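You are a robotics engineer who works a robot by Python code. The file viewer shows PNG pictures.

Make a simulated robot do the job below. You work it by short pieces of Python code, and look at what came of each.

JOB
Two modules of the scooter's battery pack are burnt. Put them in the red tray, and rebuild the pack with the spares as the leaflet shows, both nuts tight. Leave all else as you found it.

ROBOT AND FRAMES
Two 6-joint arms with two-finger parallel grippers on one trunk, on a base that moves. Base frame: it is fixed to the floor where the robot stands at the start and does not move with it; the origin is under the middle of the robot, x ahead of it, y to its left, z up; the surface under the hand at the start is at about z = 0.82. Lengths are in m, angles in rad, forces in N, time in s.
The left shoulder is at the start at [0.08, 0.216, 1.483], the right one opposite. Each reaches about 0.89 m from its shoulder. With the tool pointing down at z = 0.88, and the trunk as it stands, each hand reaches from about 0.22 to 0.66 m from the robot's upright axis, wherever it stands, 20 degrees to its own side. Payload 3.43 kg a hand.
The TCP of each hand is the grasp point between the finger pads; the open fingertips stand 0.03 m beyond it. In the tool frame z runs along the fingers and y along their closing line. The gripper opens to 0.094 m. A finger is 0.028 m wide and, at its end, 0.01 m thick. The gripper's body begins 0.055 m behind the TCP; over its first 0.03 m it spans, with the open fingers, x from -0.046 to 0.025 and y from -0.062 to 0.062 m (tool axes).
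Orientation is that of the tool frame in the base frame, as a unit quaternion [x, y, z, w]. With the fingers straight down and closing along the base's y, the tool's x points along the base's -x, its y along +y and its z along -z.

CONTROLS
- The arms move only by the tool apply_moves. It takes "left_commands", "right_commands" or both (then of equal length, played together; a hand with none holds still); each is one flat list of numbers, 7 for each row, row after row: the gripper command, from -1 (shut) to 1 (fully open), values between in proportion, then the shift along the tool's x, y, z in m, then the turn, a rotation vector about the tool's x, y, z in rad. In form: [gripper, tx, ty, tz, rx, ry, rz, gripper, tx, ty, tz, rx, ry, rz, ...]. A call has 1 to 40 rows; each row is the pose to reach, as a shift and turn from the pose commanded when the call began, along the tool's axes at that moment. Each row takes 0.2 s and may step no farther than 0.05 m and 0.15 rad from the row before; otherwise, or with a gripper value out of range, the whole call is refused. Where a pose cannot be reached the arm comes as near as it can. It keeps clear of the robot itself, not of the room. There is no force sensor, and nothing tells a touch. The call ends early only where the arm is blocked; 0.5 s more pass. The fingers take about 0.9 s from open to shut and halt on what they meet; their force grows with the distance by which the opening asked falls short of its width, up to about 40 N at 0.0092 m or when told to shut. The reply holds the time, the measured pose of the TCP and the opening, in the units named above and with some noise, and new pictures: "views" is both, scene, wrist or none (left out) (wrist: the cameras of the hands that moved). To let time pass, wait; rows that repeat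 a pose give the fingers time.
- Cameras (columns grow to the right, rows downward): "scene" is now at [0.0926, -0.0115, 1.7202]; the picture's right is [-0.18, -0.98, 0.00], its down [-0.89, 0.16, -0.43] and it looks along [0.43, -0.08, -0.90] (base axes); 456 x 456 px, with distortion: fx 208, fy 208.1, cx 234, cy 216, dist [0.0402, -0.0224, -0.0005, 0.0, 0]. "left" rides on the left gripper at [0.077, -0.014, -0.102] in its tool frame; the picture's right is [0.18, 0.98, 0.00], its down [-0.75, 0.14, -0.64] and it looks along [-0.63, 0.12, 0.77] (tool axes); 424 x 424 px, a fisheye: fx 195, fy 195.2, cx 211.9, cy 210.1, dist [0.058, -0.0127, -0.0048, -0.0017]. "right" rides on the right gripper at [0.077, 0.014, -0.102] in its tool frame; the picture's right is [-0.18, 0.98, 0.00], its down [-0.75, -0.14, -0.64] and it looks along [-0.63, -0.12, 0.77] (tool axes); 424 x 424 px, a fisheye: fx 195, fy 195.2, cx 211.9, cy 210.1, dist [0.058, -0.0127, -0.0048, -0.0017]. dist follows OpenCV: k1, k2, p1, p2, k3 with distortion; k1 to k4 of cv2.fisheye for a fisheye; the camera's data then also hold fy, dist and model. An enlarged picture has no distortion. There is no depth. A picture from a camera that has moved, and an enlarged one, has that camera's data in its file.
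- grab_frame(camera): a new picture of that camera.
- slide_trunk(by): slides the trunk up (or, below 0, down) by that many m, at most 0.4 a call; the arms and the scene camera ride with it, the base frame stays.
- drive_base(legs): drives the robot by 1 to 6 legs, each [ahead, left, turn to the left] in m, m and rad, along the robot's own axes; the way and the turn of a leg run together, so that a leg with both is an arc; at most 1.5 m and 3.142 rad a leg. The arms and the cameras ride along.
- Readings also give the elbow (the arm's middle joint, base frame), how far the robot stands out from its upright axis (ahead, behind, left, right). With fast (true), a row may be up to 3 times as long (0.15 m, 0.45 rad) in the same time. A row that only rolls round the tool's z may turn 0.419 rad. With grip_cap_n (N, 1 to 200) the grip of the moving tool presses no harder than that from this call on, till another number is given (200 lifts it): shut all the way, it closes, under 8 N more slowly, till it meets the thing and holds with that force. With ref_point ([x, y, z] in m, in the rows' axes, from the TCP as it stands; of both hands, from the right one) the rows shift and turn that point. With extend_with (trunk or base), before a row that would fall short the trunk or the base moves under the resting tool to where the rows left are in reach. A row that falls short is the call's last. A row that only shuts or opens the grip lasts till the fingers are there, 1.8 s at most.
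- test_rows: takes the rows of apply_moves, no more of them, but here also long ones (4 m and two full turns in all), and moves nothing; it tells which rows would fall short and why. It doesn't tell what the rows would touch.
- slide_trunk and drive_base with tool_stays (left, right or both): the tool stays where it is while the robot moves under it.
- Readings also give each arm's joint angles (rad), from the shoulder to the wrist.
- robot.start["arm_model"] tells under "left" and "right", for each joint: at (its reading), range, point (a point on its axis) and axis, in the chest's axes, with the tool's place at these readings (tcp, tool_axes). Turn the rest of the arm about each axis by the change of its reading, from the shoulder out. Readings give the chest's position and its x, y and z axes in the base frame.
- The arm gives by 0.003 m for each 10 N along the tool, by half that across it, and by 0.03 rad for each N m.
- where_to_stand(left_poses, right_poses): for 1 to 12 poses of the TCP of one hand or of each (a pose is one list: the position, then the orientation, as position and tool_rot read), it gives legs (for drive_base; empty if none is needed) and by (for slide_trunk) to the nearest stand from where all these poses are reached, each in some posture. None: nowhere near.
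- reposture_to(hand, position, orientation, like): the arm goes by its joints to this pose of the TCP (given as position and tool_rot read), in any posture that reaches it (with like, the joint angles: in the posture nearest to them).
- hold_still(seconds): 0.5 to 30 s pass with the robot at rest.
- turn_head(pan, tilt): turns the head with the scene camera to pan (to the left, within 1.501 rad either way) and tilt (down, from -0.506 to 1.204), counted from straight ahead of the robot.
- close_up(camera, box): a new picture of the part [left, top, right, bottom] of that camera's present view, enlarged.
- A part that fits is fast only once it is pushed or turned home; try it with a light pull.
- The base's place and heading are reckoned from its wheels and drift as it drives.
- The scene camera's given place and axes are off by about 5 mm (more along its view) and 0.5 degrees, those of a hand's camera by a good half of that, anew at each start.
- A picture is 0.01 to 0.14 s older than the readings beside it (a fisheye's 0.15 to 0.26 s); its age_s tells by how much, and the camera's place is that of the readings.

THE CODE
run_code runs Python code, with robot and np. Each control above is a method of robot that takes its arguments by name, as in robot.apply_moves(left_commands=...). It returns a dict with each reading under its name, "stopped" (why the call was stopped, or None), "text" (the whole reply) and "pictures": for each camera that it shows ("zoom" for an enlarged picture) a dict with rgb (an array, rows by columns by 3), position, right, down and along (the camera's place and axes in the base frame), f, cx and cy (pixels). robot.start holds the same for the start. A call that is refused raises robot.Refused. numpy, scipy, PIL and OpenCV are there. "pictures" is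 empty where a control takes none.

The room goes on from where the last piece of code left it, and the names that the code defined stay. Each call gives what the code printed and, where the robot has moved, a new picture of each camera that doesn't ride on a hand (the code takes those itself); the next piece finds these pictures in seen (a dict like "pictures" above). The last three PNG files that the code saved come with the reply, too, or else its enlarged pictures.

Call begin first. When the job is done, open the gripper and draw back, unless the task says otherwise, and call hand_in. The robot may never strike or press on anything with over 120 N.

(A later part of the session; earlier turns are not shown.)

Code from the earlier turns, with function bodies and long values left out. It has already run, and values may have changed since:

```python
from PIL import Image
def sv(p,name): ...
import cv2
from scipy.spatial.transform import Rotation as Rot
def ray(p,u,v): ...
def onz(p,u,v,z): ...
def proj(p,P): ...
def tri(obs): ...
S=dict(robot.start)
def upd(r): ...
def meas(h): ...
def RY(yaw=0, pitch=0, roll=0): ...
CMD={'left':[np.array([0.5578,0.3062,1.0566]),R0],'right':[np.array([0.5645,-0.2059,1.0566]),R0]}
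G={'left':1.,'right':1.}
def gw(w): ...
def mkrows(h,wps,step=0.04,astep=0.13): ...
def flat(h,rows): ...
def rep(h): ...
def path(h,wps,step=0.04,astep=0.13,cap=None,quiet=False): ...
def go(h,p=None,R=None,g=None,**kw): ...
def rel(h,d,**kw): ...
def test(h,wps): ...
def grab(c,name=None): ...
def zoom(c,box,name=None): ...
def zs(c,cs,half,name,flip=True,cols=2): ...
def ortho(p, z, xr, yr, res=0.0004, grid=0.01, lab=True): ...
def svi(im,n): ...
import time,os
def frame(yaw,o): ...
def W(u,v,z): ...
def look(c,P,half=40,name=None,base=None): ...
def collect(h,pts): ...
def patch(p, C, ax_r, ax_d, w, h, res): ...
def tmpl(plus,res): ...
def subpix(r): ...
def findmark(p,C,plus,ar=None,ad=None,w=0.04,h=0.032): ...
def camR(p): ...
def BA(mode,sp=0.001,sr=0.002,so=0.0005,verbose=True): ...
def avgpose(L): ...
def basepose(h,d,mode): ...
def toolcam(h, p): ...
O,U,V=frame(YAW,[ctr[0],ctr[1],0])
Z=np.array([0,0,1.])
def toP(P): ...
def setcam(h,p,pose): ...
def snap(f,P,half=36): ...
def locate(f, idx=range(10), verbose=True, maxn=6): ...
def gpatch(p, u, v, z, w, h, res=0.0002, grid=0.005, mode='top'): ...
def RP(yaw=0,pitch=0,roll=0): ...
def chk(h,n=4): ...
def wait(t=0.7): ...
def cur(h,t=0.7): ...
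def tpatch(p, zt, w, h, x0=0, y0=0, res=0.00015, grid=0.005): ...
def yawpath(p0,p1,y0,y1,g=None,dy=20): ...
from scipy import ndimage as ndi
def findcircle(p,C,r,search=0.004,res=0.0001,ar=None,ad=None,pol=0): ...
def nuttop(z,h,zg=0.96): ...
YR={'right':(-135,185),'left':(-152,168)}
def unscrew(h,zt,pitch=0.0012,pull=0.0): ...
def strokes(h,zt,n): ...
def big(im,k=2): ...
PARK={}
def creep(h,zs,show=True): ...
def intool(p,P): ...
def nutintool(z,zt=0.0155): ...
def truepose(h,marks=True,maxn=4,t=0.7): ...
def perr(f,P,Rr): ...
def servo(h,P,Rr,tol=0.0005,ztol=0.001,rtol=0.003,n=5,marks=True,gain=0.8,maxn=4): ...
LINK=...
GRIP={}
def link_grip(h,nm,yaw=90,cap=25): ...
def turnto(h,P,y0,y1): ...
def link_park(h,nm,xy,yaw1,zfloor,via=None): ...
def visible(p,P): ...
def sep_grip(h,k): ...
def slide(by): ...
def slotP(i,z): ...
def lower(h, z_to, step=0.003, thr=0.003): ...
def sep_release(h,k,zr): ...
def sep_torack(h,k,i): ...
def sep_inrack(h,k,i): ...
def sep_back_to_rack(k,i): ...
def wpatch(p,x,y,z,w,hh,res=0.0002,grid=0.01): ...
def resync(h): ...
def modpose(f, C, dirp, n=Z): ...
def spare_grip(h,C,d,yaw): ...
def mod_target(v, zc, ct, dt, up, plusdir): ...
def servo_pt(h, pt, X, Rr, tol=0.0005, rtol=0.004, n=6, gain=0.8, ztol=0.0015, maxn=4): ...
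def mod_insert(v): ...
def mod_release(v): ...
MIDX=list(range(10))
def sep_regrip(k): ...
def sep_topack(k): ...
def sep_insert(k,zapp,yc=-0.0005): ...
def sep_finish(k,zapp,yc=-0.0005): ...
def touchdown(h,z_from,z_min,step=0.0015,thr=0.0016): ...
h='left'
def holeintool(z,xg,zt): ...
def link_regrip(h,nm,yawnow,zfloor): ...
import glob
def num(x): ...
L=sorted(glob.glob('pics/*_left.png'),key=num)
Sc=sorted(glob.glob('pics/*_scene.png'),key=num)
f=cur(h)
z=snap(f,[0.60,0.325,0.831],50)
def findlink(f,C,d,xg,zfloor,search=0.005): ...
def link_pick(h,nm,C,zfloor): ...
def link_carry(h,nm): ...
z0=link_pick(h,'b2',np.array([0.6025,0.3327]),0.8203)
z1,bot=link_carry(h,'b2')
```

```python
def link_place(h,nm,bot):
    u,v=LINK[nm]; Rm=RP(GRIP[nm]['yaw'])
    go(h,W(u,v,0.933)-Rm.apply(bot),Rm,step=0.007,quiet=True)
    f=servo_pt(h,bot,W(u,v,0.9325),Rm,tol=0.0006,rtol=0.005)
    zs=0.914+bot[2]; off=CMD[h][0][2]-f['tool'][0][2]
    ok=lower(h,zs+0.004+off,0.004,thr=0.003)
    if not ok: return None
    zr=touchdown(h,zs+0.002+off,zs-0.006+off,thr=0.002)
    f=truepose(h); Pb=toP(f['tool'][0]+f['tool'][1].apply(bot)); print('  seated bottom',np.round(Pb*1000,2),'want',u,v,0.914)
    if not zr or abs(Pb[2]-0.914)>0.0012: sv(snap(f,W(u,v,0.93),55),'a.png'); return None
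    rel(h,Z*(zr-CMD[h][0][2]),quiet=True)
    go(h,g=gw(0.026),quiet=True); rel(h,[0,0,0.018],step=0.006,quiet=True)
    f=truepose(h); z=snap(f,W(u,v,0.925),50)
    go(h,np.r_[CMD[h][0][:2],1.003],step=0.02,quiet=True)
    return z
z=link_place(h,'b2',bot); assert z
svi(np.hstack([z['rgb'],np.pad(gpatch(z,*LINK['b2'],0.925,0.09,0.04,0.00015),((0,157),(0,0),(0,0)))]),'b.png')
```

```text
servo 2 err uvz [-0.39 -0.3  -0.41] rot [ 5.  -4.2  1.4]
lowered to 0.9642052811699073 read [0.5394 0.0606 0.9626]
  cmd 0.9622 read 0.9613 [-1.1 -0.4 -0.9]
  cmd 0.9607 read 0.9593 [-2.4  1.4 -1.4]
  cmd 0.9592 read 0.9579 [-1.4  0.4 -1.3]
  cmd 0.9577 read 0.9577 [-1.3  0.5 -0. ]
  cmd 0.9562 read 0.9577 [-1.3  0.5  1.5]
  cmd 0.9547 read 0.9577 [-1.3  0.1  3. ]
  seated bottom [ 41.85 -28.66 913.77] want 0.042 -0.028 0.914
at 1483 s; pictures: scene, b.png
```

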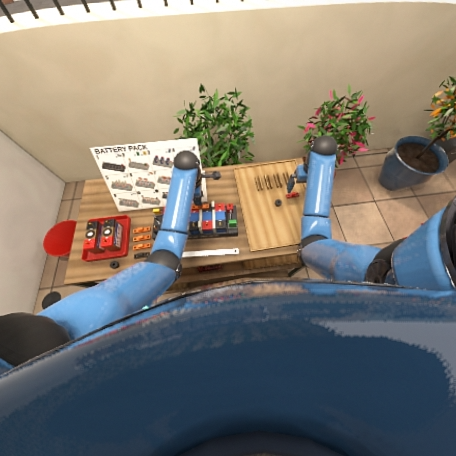

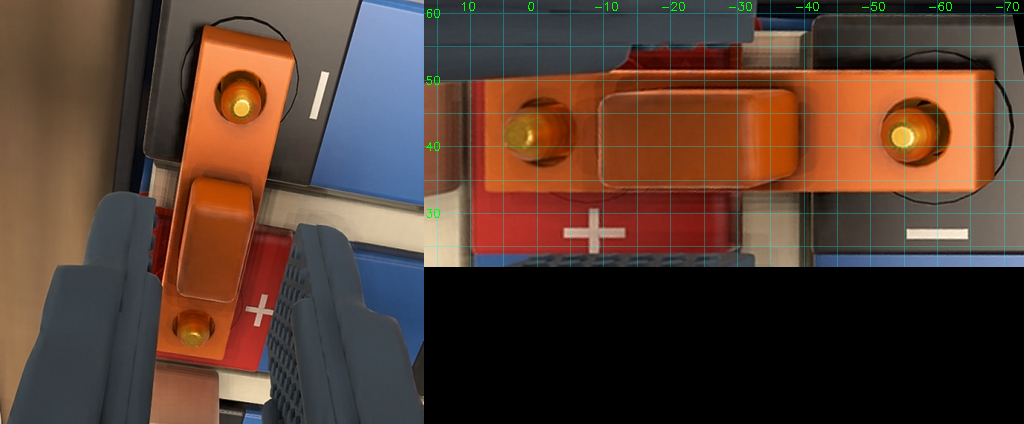

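```python
def do_link(h,nm,zfloor,yawnow):
    C=PARK[nm][2][0]
    turnto(h,np.r_[C[:2],1.0],yawnow,-83); resync(h)
    z0=link_pick(h,nm,C,zfloor)
    z1,bot=link_carry(h,nm); globals()['bot']=bot
    z=link_place(h,nm,bot); assert z
    return z
z=do_link(h,'b1',0.8203,90); sv(z,'a.png')
```

```text
resync left [-2.4  1.6 -0.7] [ 1.4 -1.4 -1.8]
  link at [0.521  0.3455 0.8313] spacing 0.0560 scores 1.29 1.6
  hover hole [28.39  0.57 52.79] 1.21
  hole [28.63 -0.18 32.82] 1.07 dz 0.3
  width 0.0119 zt 0.0331
  held hole [28.93  0.45 33.12] 1.32
servo 2 err uvz [-0.01 -0.11 -0.51] rot [-6.7 -5.6  4.3]
lowered to 0.9641322314821315 read [0.5544 0.1733 0.9644]
  cmd 0.9621 read 0.9616 [ 1.4 -0.6 -0.5]
  cmd 0.9606 read 0.9604 [ 2.4  0.2 -0.2]
  cmd 0.9591 read 0.9579 [ 2.2  0.5 -1.2]
  cmd 0.9576 read 0.9571 [ 1.4  0.2 -0.5]
  cmd 0.9561 read 0.9571 [1.4 0.1 1. ]
  cmd 0.9546 read 0.9571 [1.6 0.  2.5]
  seated bottom [ 42.75  84.05 913.41] want 0.042 0.0842 0.914
at 1526 s; pictures: scene, a.png
```

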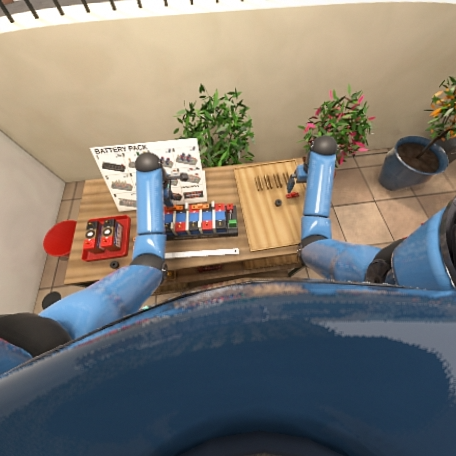

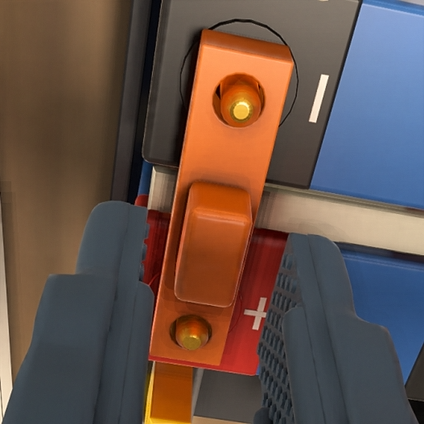

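```python
za=do_link(h,'f2',0.8203,90); zb=do_link(h,'f1',0.8203,90); svi(np.hstack([za['rgb'],zb['rgb']]),'a.png')
```

```text
resync left [ 2.5 -0.5 -1.3] [-1.4 -4.6 -1.1]
  link at [0.4806 0.3439 0.8313] spacing 0.0557 scores 1.28 1.57
  hover hole [27.07  0.64 54.46] 1.26
  hole [27.31  0.2  32.78] 1.15 dz 0.3
  width 0.0122 zt 0.0323
  held hole [27.46  0.42 32.35] 1.39
servo 1 err uvz [-0.33 -0.27 -0.52] rot [1.1 3.4 2.5]
lowered to 0.9617072427598834 read [0.4491 0.0146 0.9619]
  cmd 0.9597 read 0.9582 [ 0.4  1.3 -1.5]
  cmd 0.9582 read 0.9576 [ 0.9  1.  -0.6]
  cmd 0.9567 read 0.9562 [ 1.1  1.1 -0.5]
  cmd 0.9552 read 0.9562 [1.2 1.1 1. ]
  cmd 0.9537 read 0.9562 [1.  1.1 2.5]
  seated bottom [-41.99 -83.7  914.03] want -0.042 -0.084 0.914
resync left [ 1.2 -0.1 -0.2] [-2.9  0.4 -3.1]
  link at [0.4404 0.345  0.8313] spacing 0.0556 scores 1.29 1.51
  hover hole [27.5   0.79 54.87] 1.25
  hole [27.39  0.08 32.61] 1.12 dz 0.1
  width 0.0119 zt 0.0325
  held hole [27.62  0.4  32.53] 1.4
servo 1 err uvz [-0.19  0.39  0.19] rot [ 6.   0.8 -0.6]
lowered to 0.9631632651247812 read [0.4625 0.1273 0.9618]
  cmd 0.9612 read 0.9582 [-0.3  0.7 -3. ]
  cmd 0.9597 read 0.9588 [ 1.4  0.  -0.9]
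  cmd 0.9582 read 0.9587 [1.6 0.5 0.5]
  cmd 0.9567 read 0.9586 [1.6 0.5 1.9]
  cmd 0.9552 read 0.9586 [1.6 0.5 3.4]
  seated bottom [-42.26  28.37 913.32] want -0.042 0.0282 0.914
at 1608 s; pictures: scene, a.png
```

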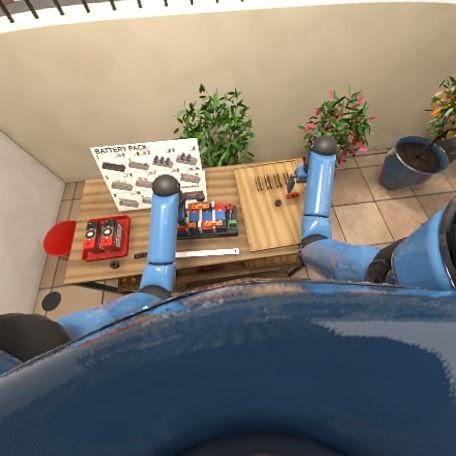

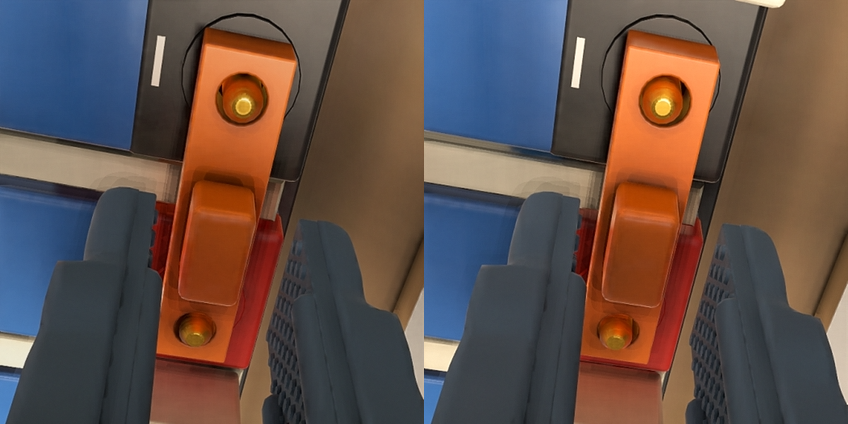

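```python
za=do_link(h,'black',0.8203,90); sv(za,'b.png')
turnto(h,np.array([0.44,0.36,1.005]),90,30)
h='right'
zb=do_link(h,'red',0.8280,0); svi(np.hstack([za['rgb'],zb['rgb']]),'a.png')
```

```text
resync left [-0.5 -0.5 -2.8] [0.7 3.7 7.1]
  link at [0.402  0.3431 0.8313] spacing 0.0441 scores 0.98 1.14
  hover hole [22.51 -0.36 55.14] 1.02
  hole [22.06 -0.41 31.55] 0.94 dz -1.0
  hole [21.94  0.4  32.09] 0.92 dz -0.4
  width 0.0118 zt 0.0312
  held hole [22.33  0.29 31.24] 1.23
servo 1 err uvz [-0.42  0.26 -0.15] rot [ 4.  -1.  -0.2]
lowered to 0.9599127748238114 read [0.4777 0.234  0.9615]
  cmd 0.9579 read 0.9590 [1.1 1.  1.1]
  cmd 0.9564 read 0.9583 [-0.4  0.1  1.9]
  cmd 0.9549 read 0.9569 [-0.   0.4  2. ]
  cmd 0.9534 read 0.9568 [-0.   0.4  3.4]
  seated bottom [-41.64 134.25 914.86] want -0.042 0.134 0.914
resync right [ 2.8 -1.  -1.2] [ 0.7 -0.2  1. ]
  link at [ 0.5658 -0.3865  0.839 ] spacing 0.0443 scores 0.99 0.81
  hover hole [22.32  0.1  54.32] 1.01
  hole [22.07  0.33 32.12] 0.99 dz -0.4
  width 0.012 zt 0.0324
  held hole [21.76 -0.44 32.38] 1.08
servo 1 err uvz [-0.41  0.1  -0.12] rot [-1.2 -2.3 -0.3]
lowered to 0.9609665130537894 read [ 0.527  -0.044   0.9608]
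  cmd 0.9590 read 0.9596 [0.1 0.7 0.6]
  cmd 0.9575 read 0.9571 [-2.4 -1.2 -0.4]
  cmd 0.9560 read 0.9562 [-1.6 -0.3  0.2]
  cmd 0.9545 read 0.9561 [-1.6 -0.3  1.6]
  cmd 0.9530 read 0.9561 [-1.6 -0.3  3.1]
  seated bottom [  41.75 -133.93  913.47] want 0.042 -0.134 0.914
at 1686 s; pictures: scene, b.png, a.png
```

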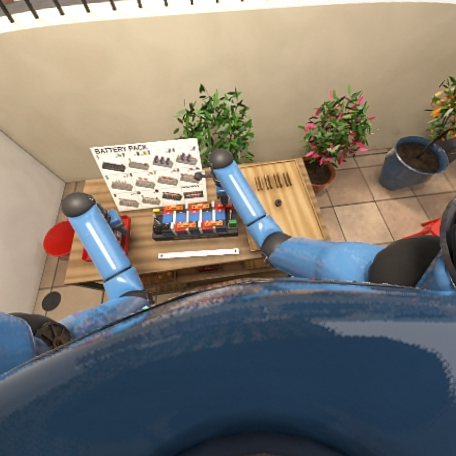

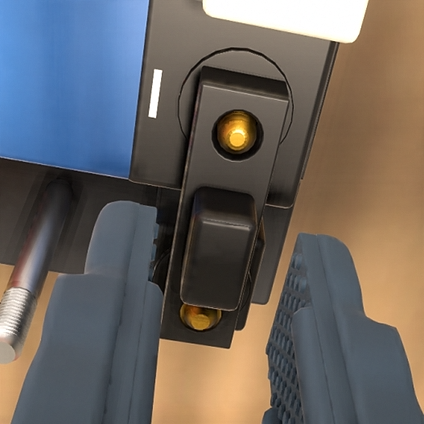

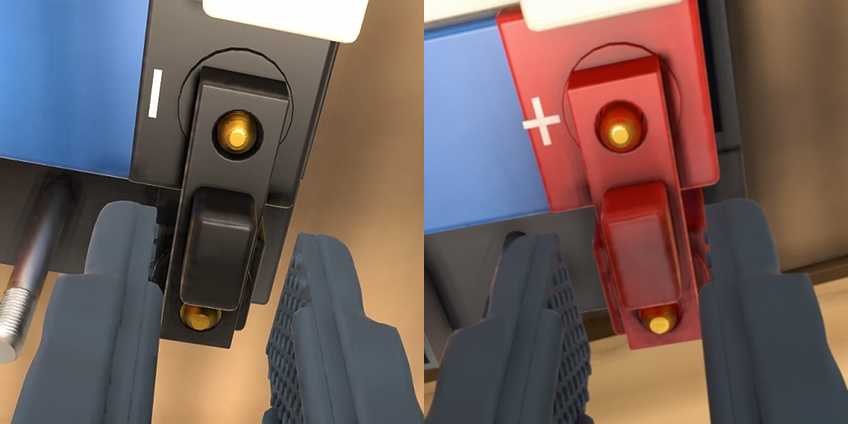

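```python
path('right',[(W(0.03,-0.26,1.01),RP(-45),None),([0.50,-0.30,1.01],RP(0),None)],step=0.03)
h='left'; G[h]=gw(0.036)
path(h,[(W(-0.10,0.19,0.99),RP(60),None),(W(-0.142,0.20,0.975),RP(90),None)],step=0.03); resync(h)
Ps=PARK['strap'][2][0]; ZS=0.8365
f=cur(h); zA=snap(f,np.r_[Ps[:2],ZS]+V*0.158,36); A,sa=findcircle(zA,np.r_[Ps[:2],ZS]+V*0.158,0.0055,0.006)
go(h,W(-0.142,-0.11,0.975),step=0.03)
f=cur(h); zB=snap(f,np.r_[Ps[:2],ZS]-V*0.158,36); B,sb=findcircle(zB,np.r_[Ps[:2],ZS]-V*0.158,0.0055,0.006)
print(toP(A),sa,toP(B),sb,np.linalg.norm(A-B),'centre',toP((A+B)/2),'parked',toP(Ps))
svi(np.hstack([zA['rgb'],zB['rgb']]),'a.png')
```

```text
right pos [ 0.4989 -0.3014  1.0109] err(mm) [-1.1 -1.4  0.9] rerr [ 0.002  0.002 -0.001] w 0.026 t 1689.4
left pos [0.3852 0.3111 0.977 ] err(mm) [0.7 0.6 2. ] rerr [ 0.001 -0.004 -0.002] w 0.0359 t 1691.8
resync left [ 1.  -0.3  0.9] [ 2.3 -4.  -1.1]
left pos [0.3454 0.0051 0.9734] err(mm) [-1.1  2.3 -1.6] rerr [ 0.     0.001 -0.001] w 0.0359 t 1695.9
[-0.1398  0.1471  0.8365] 1.374441040886773 [-0.1399 -0.1691  0.8365] 1.3435728285047743 0.316159546361461 centre [-0.1399 -0.011   0.8365] parked [-0.14   -0.0107  0.8544]
at 1697 s; pictures: scene, a.png
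```

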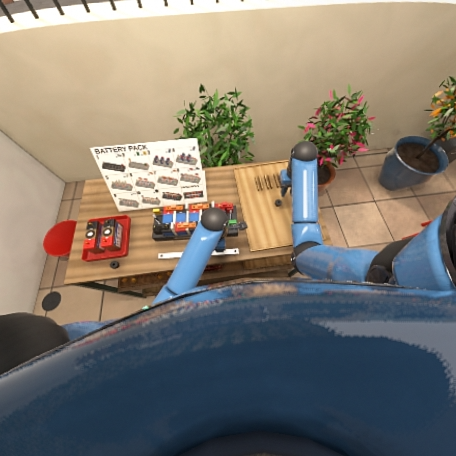

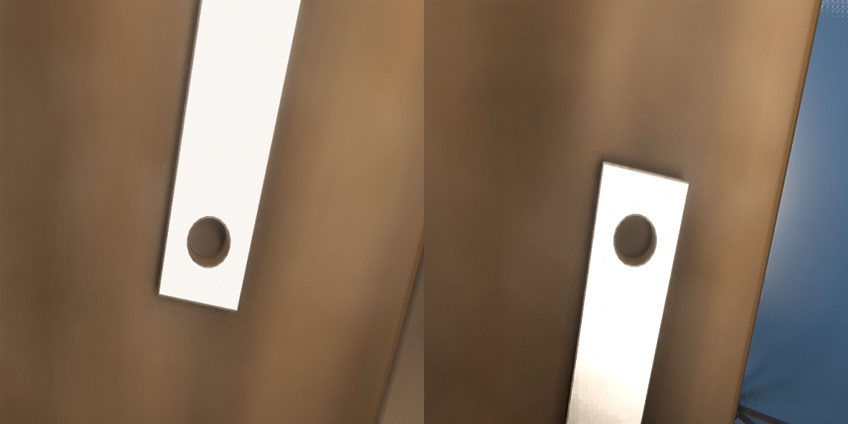

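```python
Cs=(A+B)/2; Pt=np.r_[Cs[:2],0.8538]
go(h,Pt+Z*0.10,RP(90),step=0.03,quiet=True); go(h,Pt+Z*0.025,step=0.012,quiet=True)
f=servo(h,Pt+Z*0.025,RP(90),marks=False,tol=0.001,ztol=0.002,rtol=0.005,n=2)
z=snap(f,Cs,55); svi(np.hstack([f['rgb'],tpatch(z,f['tool'][0][2]-ZS,0.0636,0.0636)]),'a.png')
```

```text
servo 0 err uvz [-0.47  0.53 -0.54] rot [ 3.4 -3.5 -2.7] cmd-target [0. 0. 0.]
at 1700 s; pictures: scene, a.png
```

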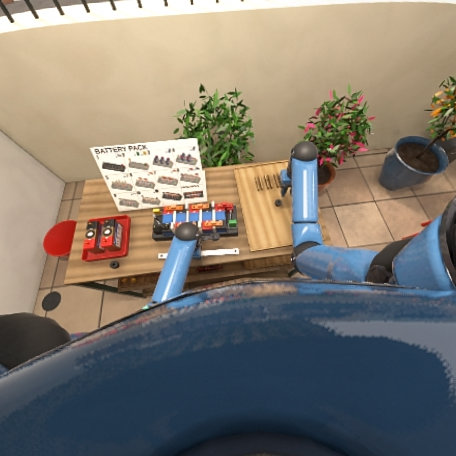

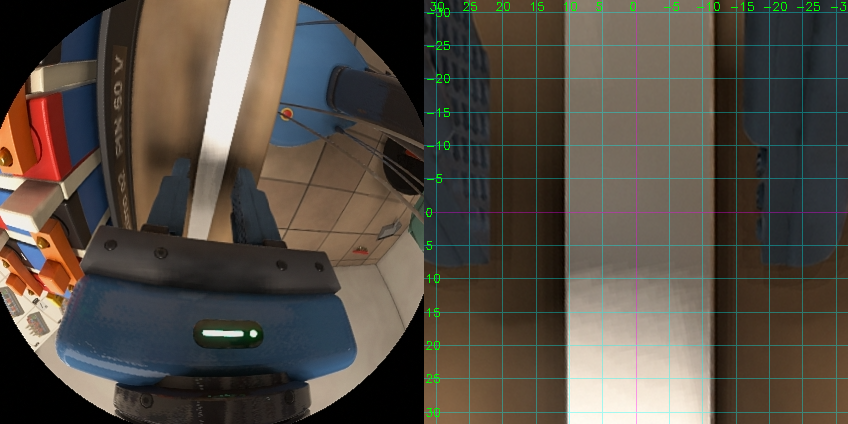

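```python
rel(h,[0,0,-0.025],step=0.007,quiet=True)
f=servo(h,Pt,RP(90),marks=False,tol=0.0008,rtol=0.004,n=3)
go(h,g=-1,cap=40); f=cur(h); assert 0.019<S['left_grip_width']<0.024
sc_t=intool(f,Cs); s_up=f['tool'][1].inv().apply(Z); print('strap top centre in tool',sc_t,s_up)
rel(h,[0,0,0.02],step=0.005,quiet=True); go(h,W(-0.14,-0.01,0.96),step=0.015,quiet=True)
path(h,[(W(-0.10,0,0.995),RP(90),None),(W(0,0,0.995),RP(90),None)],step=0.015)
fl=locate(cur(h),MIDX)
go('right',W(0.03,-0.25,1.01),RP(0),g=1,step=0.02)
fr=locate(cur('right'),MIDX)
Hh=fl['tool'][0]+fl['tool'][1].apply(sc_t+[0.158,0,0]); z=snap(fr,Hh-Z*0.015,40)
P,sc_=findcircle(z,Hh,0.0055,0.005); print('hole predicted',toP(Hh),'seen',toP(P),sc_)
svi(np.hstack([fl['rgb'],fr['rgb'],z['rgb']]),'a.png')
```

```text
servo 1 err uvz [ 0.44 -0.67 -0.65] rot [-2.6  4.2 -2.7] cmd-target [0.9 0.2 0.7]
left pos [0.3618 0.1008 0.8535] err(mm) [ 0.1 -0.1 -1. ] rerr [-0.001  0.003 -0.005] w 0.0216 t 1704.2
strap top centre in tool [-0.0008  0.0014  0.0165] [ 0.0031  0.0039 -1.    ]
left pos [0.5002 0.0965 0.9941] err(mm) [-0.7  1.9 -0.9] rerr [-0.004  0.007 -0.003] w 0.0216 t 1710.6
located by [7, 8, 4] cost 2.9 corr [-0.4  0.5 -0.2 -0.2  0.2 -0.7] true-cmd (u,v,z) [-1.3  0.9 -1.3] rot [-2.5  5.4 -3.4]
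right pos [ 0.5004 -0.1563  1.0094] err(mm) [ 0.3  0.9 -0.6] rerr [0.006 0.002 0.001] w 0.094 t 1713.3
located by [9, 6] cost 1.0 corr [-0.6  0.7  0.2  0.2  0.2  0.3] true-cmd (u,v,z) [-1.3  1.4 -0.9] rot [4.6 0.8 0.5]
hole predicted [-0.0033 -0.1563  0.9777] seen [-0.0013 -0.156   0.9777] 1.1810475455390081
at 1714 s; pictures: scene, a.png
```

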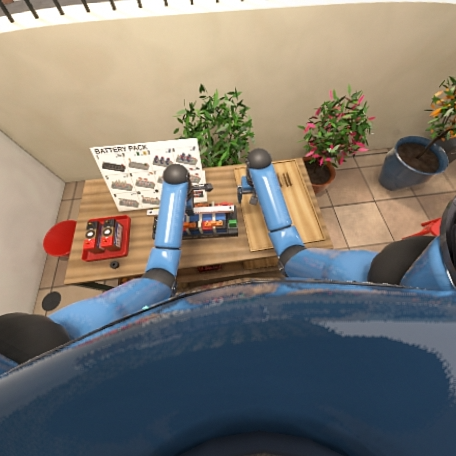

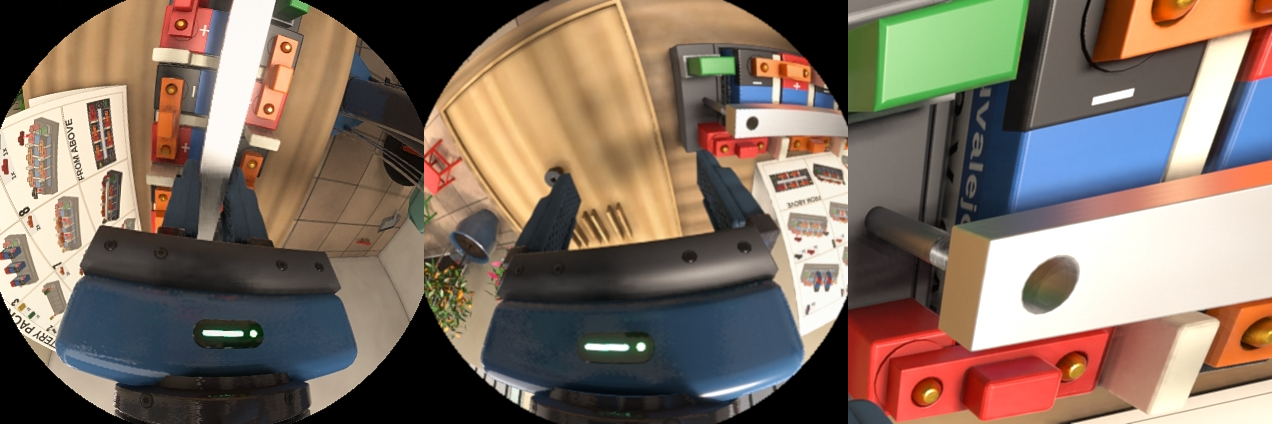

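```python
def strapedges(f):
    out=[];ims=[]
    for x in(0.11,0.07,0.03,-0.02):
        Pt_,Rt=f['tool']; Mx=Rt.as_matrix(); C=Pt_+Mx@np.array([x,0,0.0168])
        z=snap(f,C,36); im=patch(z,C,Mx[:,1],Mx[:,0],0.036,0.008,0.00005); ims.append(im)
        g=np.log(im.astype(float)+10).mean(0); g=ndi.gaussian_filter1d(g,2,axis=0); d=np.linalg.norm(np.gradient(g,axis=0),axis=1); ys=(np.arange(len(d))-(len(d)-1)/2)*0.05
        a=ys[(ys>-13)&(ys<-9)][d[(ys>-13)&(ys<-9)].argmax()]; b=ys[(ys>9)&(ys<13)][d[(ys>9)&(ys<13)].argmax()]
        print(x,round(a,2),round(b,2),'centre',round((a+b)/2,2),'w',round(b-a,2))
    svi(np.vstack(ims),'b.png')
strapedges(fl)
```

```text
0.11 -10.38 11.08 centre 0.35 w 21.45
0.07 -10.28 11.18 centre 0.45 w 21.45
0.03 -11.12 11.23 centre 0.05 w 22.35
-0.02 -9.98 12.18 centre 1.1 w 22.15
at 1714 s; pictures: b.png
```

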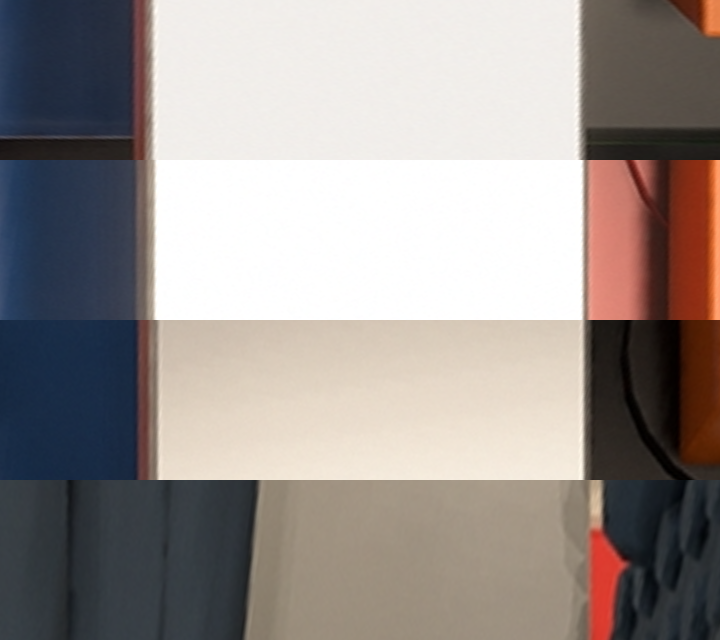

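```python
sbot=np.array([-0.001,0.0006,0.0325]); Rm=RP(90)*Rot.from_rotvec([0,-0.003,0.0025])
if Rm.apply([s_up[0],0,-1])[2]<(RP(90)*Rot.from_rotvec([0,0.003,0.0025])).apply([s_up[0],0,-1])[2]: Rm=RP(90)*Rot.from_rotvec([0,0.003,0.0025])
go(h,W(0,0,0.954)-Rm.apply(sbot),Rm,step=0.005,quiet=True)
fl=servo_pt(h,sbot,W(0,0,0.9535),Rm,tol=0.0006,rtol=0.0025,n=7)
fr=locate(cur('right'),MIDX)
Hh=fl['tool'][0]+fl['tool'][1].apply([0.157,0.0002,0.0165]); z=snap(fr,Hh-Z*0.015,40)
P,sc_=findcircle(z,Hh,0.0055,0.005); print('hole predicted',toP(Hh),'seen',toP(P),sc_)
print('left hole predicted',toP(fl['tool'][0]+fl['tool'][1].apply([-0.159,0.001,0.0165])))
assert np.hypot(*(toP(P)[:2]-[0,-0.158]))<0.0016
ok=lower(h,CMD[h][0][2]-0.012,0.002,thr=0.0025)
fr=cur('right'); z2=snap(fr,Hh-Z*0.02,40)
svi(np.hstack([z['rgb'],z2['rgb']]),'a.png'); fl=truepose(h); print(ok,toP(fl['tool'][0]),(fl['tool'][1]*Rm.inv()).as_rotvec())
```

```text
servo 1 err uvz [-0.19 -0.31  0.15] rot [-0.2  4.9 -0.3]
located by [9, 6] cost 0.9 corr [-0.6  0.6  0.1  0.2  0.2  0.3] true-cmd (u,v,z) [-1.3  1.2 -1. ] rot [4.6 0.8 0.6]
hole predicted [-0.0001 -0.1582  0.9702] seen [ 0.0001 -0.1587  0.9702] 1.1839460796780057
left hole predicted [-0.0001  0.1578  0.9691]
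lowered to 0.9747368153360221 read [0.5029 0.0929 0.9745]
True [ 0.0003 -0.0013  0.9738] [ 0.0007  0.0046 -0.0002]
at 1725 s; pictures: scene, a.png
```

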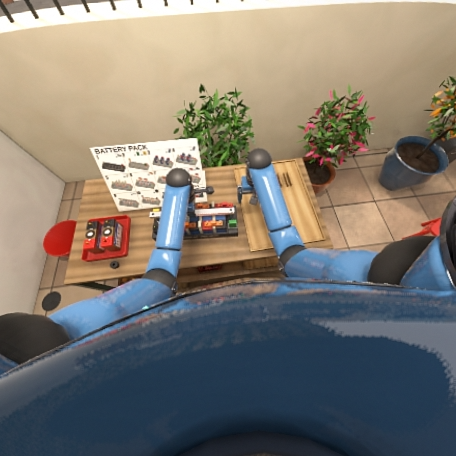

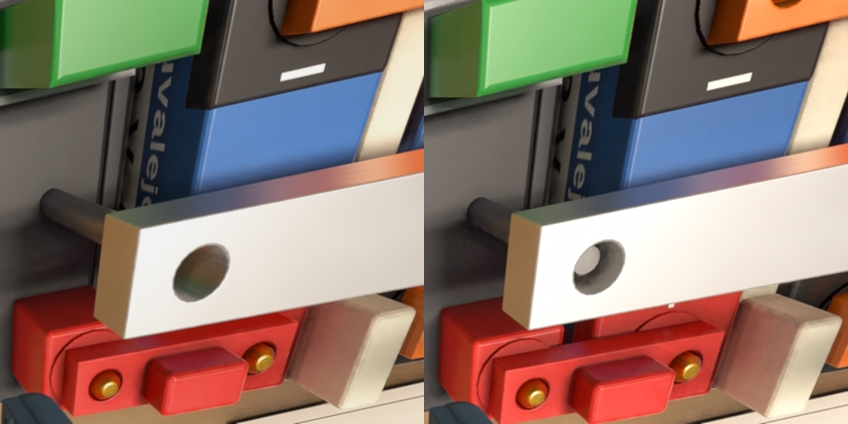

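```python
rel(h,V*0.0005,quiet=True)
ok=lower(h,0.950,0.004,thr=0.0025); assert ok
zr=touchdown(h,0.948,0.938,thr=0.002); fl=truepose(h); print(zr,toP(fl['tool'][0]+fl['tool'][1].apply(sbot)))
assert zr and abs(zr-0.9445)<0.002
rel(h,Z*(zr-CMD[h][0][2]),quiet=True)
go(h,g=gw(0.033)); rel(h,[0,0,0.025],step=0.006,quiet=True); go(h,W(0,0,1.005),step=0.02,quiet=True)
fr=cur('right'); z2=snap(fr,W(0,-0.158,0.93),40)
go(h,W(0,0.21,1.005),step=0.03,quiet=True); fl=locate(cur(h),MIDX); z3=snap(fl,W(0,0.158,0.93),40)
svi(np.hstack([z2['rgb'],z3['rgb']]),'a.png')
```

```text
lowered to 0.95 read [0.5023 0.0951 0.9487]
  cmd 0.9480 read 0.9469 [-0.8  1.  -1.1]
  cmd 0.9465 read 0.9444 [ 0.1  0.4 -2.1]
  cmd 0.9450 read 0.9438 [-0.4  0.3 -1.2]
  cmd 0.9435 read 0.9438 [-0.5  0.3  0.3]
  cmd 0.9420 read 0.9438 [-0.6  0.2  1.8]
  cmd 0.9405 read 0.9438 [-0.6  0.2  3.3]
0.9438 [0.0004 0.0001 0.9124]
left pos [0.5009 0.0929 0.9425] err(mm) [-1.2 -0.8 -1.3] rerr [ 0.002  0.004 -0.001] w 0.0327 t 1741.5
located by [0, 1] cost 1.6 corr [-0.8  0.9 -0.2  0.3  0.2 -0.3] true-cmd (u,v,z) [ 0.7 -0.1 -2. ] rot [ 1.8  3.5 -0.1]
at 1747 s; pictures: scene, a.png
```

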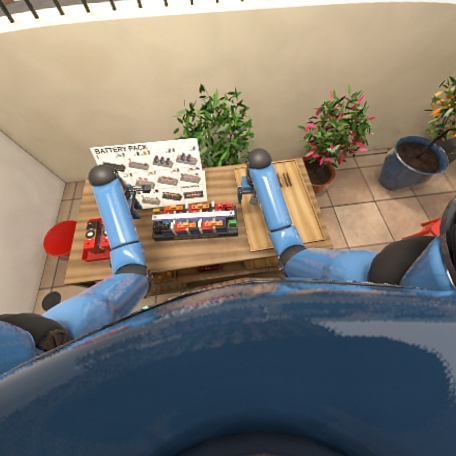

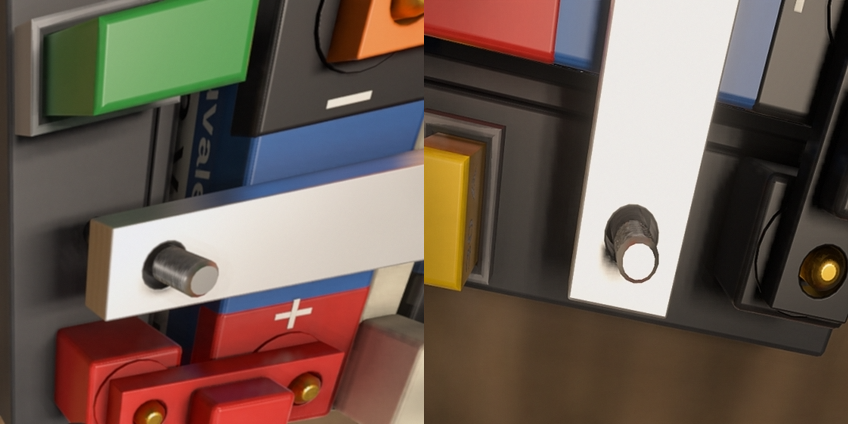

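```python
go('right',[0.53,-0.30,1.0],RY(0),g=gw(0.046),step=0.03,quiet=True)
def nut_pick(h,nm,zfloor):
    C=PARK[nm][0].copy(); zt=zfloor+0.029; C[2]=zt
    go(h,np.r_[C[:2],zt+0.06],RY(0),gw(0.046),step=0.02,quiet=True); resync(h)
    for i,zh in enumerate((0.06,0.04,0.0155,0.0155,0.0155)):
        f=cur(h); z=snap(f,C,40); C,sc_=findcircle(z,C,0.0052,0.005); r=intool(f,C); print('  nut',C,round(sc_,2),'in tool',np.round(r*1000,1)); sv(z,'a.png')
        assert sc_>0.6,'nut not where expected'
        nxt=(0.04,0.0155,0.0155,0.0155,0.0155)[i]; e,er=perr(f,C+Z*nxt,RY(0))
        if i>=2 and np.abs(e).max()<0.0008 and np.abs(er[:2]).max()<0.005 or i==4: break
        g_=1 if i<2 else 0.8
        go(h,CMD[h][0]-g_*e,Rot.from_rotvec(-0.6*er)*CMD[h][1],step=0.007,quiet=True)
    go(h,g=-1,cap=35); f=cur(h); assert 0.026<S[h+'_grip_width']<0.033
    ztool=f['tool'][0][2]-zt; up=f['tool'][1].inv().apply(Z)
    rel(h,[0,0,0.02],step=0.005,quiet=True); go(h,np.r_[CMD[h][0][:2],0.99],step=0.02,quiet=True)
    f=cur(h); z=snap(f,f['tool'][0]-Z*0.02,40); r=nutintool(z,ztool); print('up',up)
    return r,up,z
h='left'
turnto(h,np.array([0.40,0.42,1.0]),90,7)
nr,nup,z=nut_pick(h,'nutL',0.8203); sv(z,'a.png')
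```

```text
resync left [ 1.  -0.4 -1.1] [-1.  -2.3 -2.4]
  nut [0.377  0.4496 0.8493] 1.36 in tool [ 0.2  0.  58.9]
  nut [0.3767 0.4498 0.8493] 1.54 in tool [ 0.1 -0.9 39.4]
  nut [0.3773 0.4499 0.8493] 1.55 in tool [-0.3  1.3 16.2]
  nut [0.3756 0.4494 0.8493] 1.74 in tool [ 1.2  0.1 14.2]
  nut [0.3765 0.4491 0.8493] 1.65 in tool [-0.5 -0.2 16.1]
left pos [0.3766 0.4504 0.8664] err(mm) [ 1.   0.7 -0.2] rerr [-0.002  0.005 -0.   ] w 0.0279 t 1761.7
nut in tool [-0.    0.06 15.28] 1.82
up [ 0.0009 -0.0027 -1.    ]
at 1766 s; pictures: scene, a.png
```

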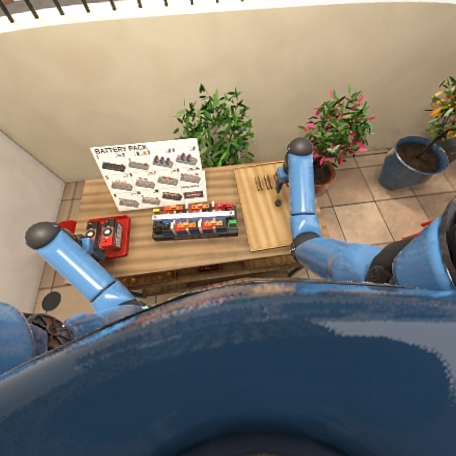

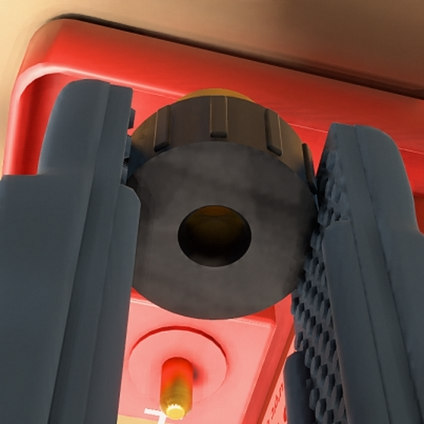

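```python
o,d=ray(z2,205,277); Aa=W(0,-0.158,0); t=((Aa-o)[:2]@d[:2])/(d[:2]@d[:2]); ZSTUD=(o+d*t)[2]; print('stud top',toP(o+d*t))
NUT={'left':(0.0,0.158),'right':(0.0,-0.158)}
def nut_on(h,nr):
    nu,nv=NUT[h]; y1=YR[h][1]; nb=np.array([nr[0],nr[1],nr[2]+0.029])
    go(h,np.r_[CMD[h][0][:2],1.012],step=0.02,quiet=True)
    go(h,W(nu,nv,1.012),RP(7),step=0.025,quiet=True)
    path(h,yawpath(W(nu,nv,1.012),W(nu,nv,1.012),7,y1,dy=16),quiet=True); resync(h)
    go(h,W(nu,nv,ZSTUD+0.004)-RP(y1).apply(nb),RP(y1),step=0.005,quiet=True)
    f=servo_pt(h,nb,W(nu,nv,ZSTUD+0.0035),RP(y1),tol=0.0005,rtol=0.004,n=7)
    z0=snap(f,f['tool'][0]-Z*0.03,40)
    ok=lower(h,CMD[h][0][2]-0.014,0.002,thr=0.0025)
    if not ok: return z0,None,None
    zr=touchdown(h,CMD[h][0][2]-0.0015,0.968,thr=0.002)
    f=truepose(h); z1=snap(f,f['tool'][0]-Z*0.02,40); print('tcp',toP(f['tool'][0])); nuttop(z1,h,f['tool'][0][2]-nr[2]); nutintool(z1,nr[2])
    return z0,z1,zr
z0,z1,zr=nut_on(h,nr); svi(np.hstack([z['rgb'] for z in(z0,z1) if z]),'a.png')
```

```text
stud top [ 0.0002 -0.1581  0.9492]
resync left [ 0.5  1.4 -0.4] [-0.6  4.2 -4.6]
servo 7 err uvz [-0.86 -0.66 -0.01] rot [-2.  -3.5 -4.6]
lowered to 0.9837912098302596 read [0.5218 0.251  0.9833]
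  cmd 0.9823 read 0.9835 [ 1.3 -0.4  1.2]
  cmd 0.9808 read 0.9791 [ 2.1  0.5 -1.7]
  cmd 0.9793 read 0.9791 [ 2.1  0.5 -0.2]
  cmd 0.9778 read 0.9791 [2.1 0.5 1.3]
  cmd 0.9763 read 0.9791 [2.1 0.5 2.8]
tcp [0.0014 0.1582 0.98  ]
nut top [  0.   158.2  962.47] score 0.97
nut in tool [ 0.01  0.08 15.28] 0.98
at 1796 s; pictures: scene, a.png
```

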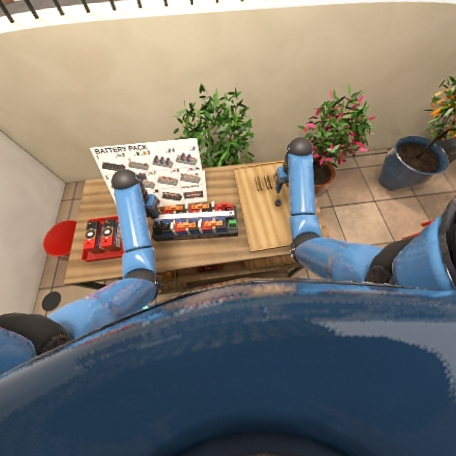

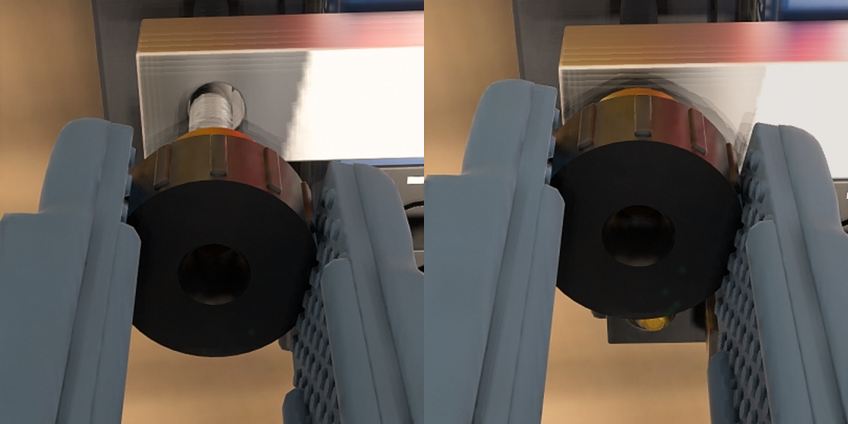

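```python
def turn(h,ya,yb,dz,dy=8):
    p0=CMD[h][0].copy(); dR=CMD[h][1]*RP(ya).inv()
    n=max(1,int(np.ceil(abs(yb-ya)/dy)))
    return path(h,[(p0+Z*dz*i/n,RP(ya+(yb-ya)*i/n),None) for i in range(1,n+1)],quiet=True)
def yawlag(h): return (meas(h)[1]*CMD[h][1].inv()).as_rotvec()[2]
def nutlook(h):
    f=truepose(h); z=snap(f,f['tool'][0]-Z*0.02,40); r=nutintool(z,0.0155); t=nuttop(z,h,f['tool'][0][2]-0.0155)
    print('  tcp',np.round(toP(f['tool'][0])*1000,1),'cmd z %.4f'%CMD[h][0][2],'yaw lag %.1f mrad'%(1000*yawlag(h))); return z,t
nu,nv=NUT[h]; y0,y1=YR[h]
go(h,W(nu-0.0005,nv,0.9778),RP(y1),quiet=True)
turn(h,y1,y1-160,-0.0006); za,t=nutlook(h)
turn(h,y1-160,y0,-0.0006); zb,t=nutlook(h)
zr0=meas(h)[0][2]; rel(h,Z*0.0045,quiet=True); wait(); print('rise on pull',meas(h)[0][2]-zr0); zc,t=nutlook(h); rel(h,-Z*0.003,quiet=True)
svi(np.hstack([za['rgb'],zb['rgb'],zc['rgb']]),'a.png')
```

```text
nut in tool [-0.1   0.09 15.5 ] 1.9
nut top [ -0.08 158.24 961.04] score 1.89
  tcp [ -1.7 157.7 979. ] cmd z 0.9772 yaw lag 7.1 mrad
nut in tool [-0.11  0.09 15.5 ] 1.3
nut top [ -0.32 158.39 961.31] score 1.30
  tcp [  1.  159.6 979.4] cmd z 0.9766 yaw lag 6.0 mrad
rise on pull 0.0
nut in tool [-0.1  0.1 15.5] 1.31
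nut top [ -0.31 158.38 961.33] score 1.30
  tcp [  1.  159.6 979.5] cmd z 0.9811 yaw lag 6.0 mrad
at 1817 s; pictures: scene, a.png
```

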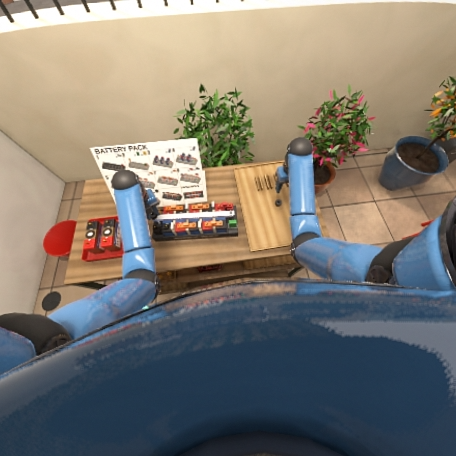

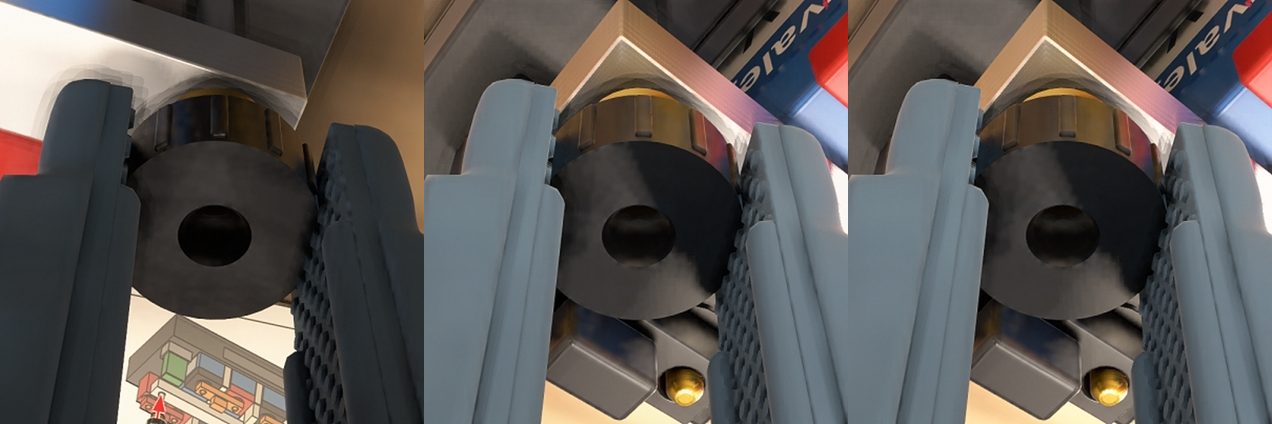

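```python
def regrip(h,zt):
    nu,nv=NUT[h]; y0,y1=YR[h]; zc=zt+0.0155
    go(h,g=gw(0.046),quiet=True)
    yn=CMD[h][1].as_matrix(); ycur=globals().get('YCUR',y0)
    go(h,W(nu,nv,zc+0.001),quiet=True)
    path(h,yawpath(W(nu,nv,zc+0.001),W(nu,nv,zc+0.001),ycur,y1,dy=16),quiet=True)
    f=servo(h,W(nu,nv,zc),RP(y1),tol=0.0007,ztol=0.0012,rtol=0.008,n=3)
    z=snap(f,f['tool'][0]-Z*0.02,40); t=nuttop(z,h,zt)
    go(h,g=-1,cap=35,quiet=True); return t,z
def cw_stroke(h,zt):
    y0,y1=YR[h]; t,z=regrip(h,zt)
    turn(h,y1,y0,-0.0011); globals()['YCUR']=y0
    zb,t2=nutlook(h); return z,zb
YCUR=y0
ims=[]
for zt in(0.9612,0.9601):
    za,zb=cw_stroke(h,zt); ims+=[za['rgb'],zb['rgb']]
svi(cv2.resize(np.hstack(ims),None,fx=0.7,fy=0.7,interpolation=cv2.INTER_AREA),'a.png')
```

```text
servo 3 err uvz [ 0.11  0.34 -0.08] rot [-1.5 -5.4 -0.2] cmd-target [-0.1  0.3  1.4]
nut top [  0.01 158.35 961.44] score 0.84
nut in tool [-0.29  0.26 15.5 ] 1.07
nut top [ -0.45 158.55 960.05] score 1.07
  tcp [ -0.1 159.1 976.1] cmd z 0.9770 yaw lag 6.0 mrad
servo 0 err uvz [-0.42  0.01  0.6 ] rot [ 1.7 -2.4  0.7] cmd-target [0. 0. 1.]
nut top [  0.01 158.28 960.46] score 0.87
nut in tool [ 0.94  0.2  15.5 ] 1.17
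nut top [ -0.31 158.38 959.1 ] score 1.17
  tcp [ -1.  158.4 975.3] cmd z 0.9755 yaw lag 8.0 mrad
at 1872 s; pictures: scene, a.png
```

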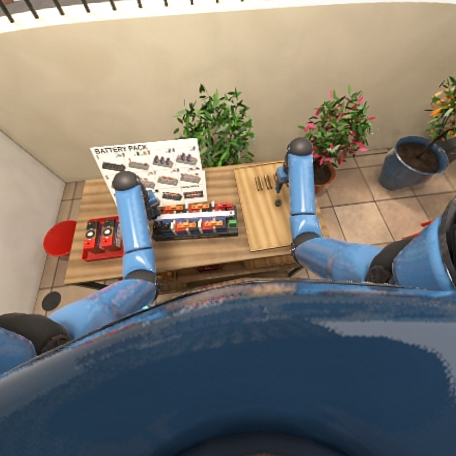

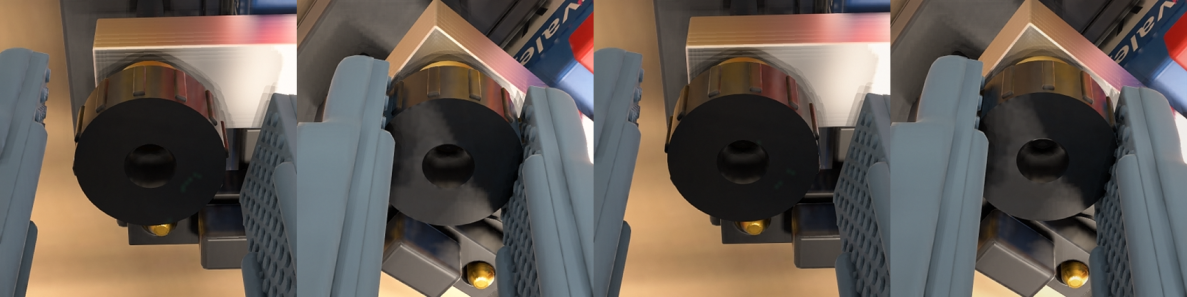

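```python
def ribstrip(z,r):
    th=np.radians(np.linspace(-45,45,360)); zs=np.linspace(0.001,0.014,40)
    T,Zs=np.meshgrid(th,zs); P=np.stack([r[0]+0.0156*np.cos(T),r[1]+0.0156*np.sin(T),r[2]+Zs],-1).reshape(-1,3)
    uv=proj(toolcam(z['hand'],z),P).reshape(40,360,2).astype(np.float32)
    im=cv2.remap(np.ascontiguousarray(z['rgb']),uv[...,0],uv[...,1],cv2.INTER_CUBIC).astype(float)
    g=np.abs(np.diff(ndi.gaussian_filter1d(np.log(im[10:32].mean(2)+8).mean(0),1.0)))
    ph=np.angle(np.sum(g*np.exp(1j*12*(th[1:]+th[:-1])/2)))/12
    return np.clip(im*(110/max(im.mean(),1)),0,255).astype(np.uint8),np.degrees(ph)
def probe(h,label):
    f=cur(h); z=snap(f,f['tool'][0]-Z*0.02,40); Pt_,Rt=z['tool']; Mx=Rt.as_matrix()
    P,sc_=findcircle(z,Pt_+Mx[:,2]*0.0155,0.0052,0.005,ar=-Mx[:,1],ad=Mx[:,0]); r=intool(z,P)
    im,ph=ribstrip(z,r); lag=(f['tool'][1]*CMD[h][1].inv()).as_rotvec()[2]
    print(label,'lag %.1f mrad'%(lag*1000),'rib phase %.1f'%ph,'nut',np.round(r[:2]*1000,1),'z %.4f'%Pt_[2],'w',S[h+'_grip_width'])
    cv2.putText(im,str(label),(2,14),0,0.45,(0,255,0),1); return im,ph,lag
def watched(h,ya,yb,step=40,lagmax=0.016):
    global YCUR
    im,ph0,lag0=probe(h,ya); ims=[im]; y=ya; stop=False
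    while y>yb+1e-6:
        yn=max(yb,y-step); turn(h,y,yn,-0.00125*(y-yn)/360); y=yn; YCUR=y
        im,ph,lag=probe(h,y); ims.append(im)
        if lag>lagmax or abs((ph-ph0+15)%30-15)>4: stop=True; break
    svi(np.vstack(ims),'b.png'); return stop
t,z=regrip(h,0.959); stop=watched(h,y1,y0); print(stop); nutlook(h)
if not stop:
    t,z=regrip(h,0.9579); stop=watched(h,y1,y0,20); print(stop); z,t=nutlook(h); sv(z,'a.png')
```

```text
servo 0 err uvz [ 0.04 -0.53  0.23] rot [-0.9  1.5  2. ] cmd-target [0. 0. 1.]
nut top [  0.01 158.25 959.34] score 0.83
168 lag 2.6 mrad rib phase 12.2 nut [0.4 0.3] z 0.9742 w 0.0286
128 lag 4.6 mrad rib phase 9.3 nut [-0.1  0.3] z 0.9738 w 0.0282
88 lag 3.5 mrad rib phase 11.6 nut [0.  0.4] z 0.9738 w 0.0282
48 lag 7.6 mrad rib phase 8.4 nut [0.  0.4] z 0.9737 w 0.0279
8 lag 1.8 mrad rib phase 7.7 nut [0.  0.3] z 0.9736 w 0.0279
True
nut in tool [ 0.01  0.33 15.5 ] 1.61
nut top [ -0.06 158.18 957.75] score 1.58
  tcp [ -0.4 157.8 973.7] cmd z 0.9749 yaw lag 1.1 mrad
at 1893 s; pictures: scene, b.png
```

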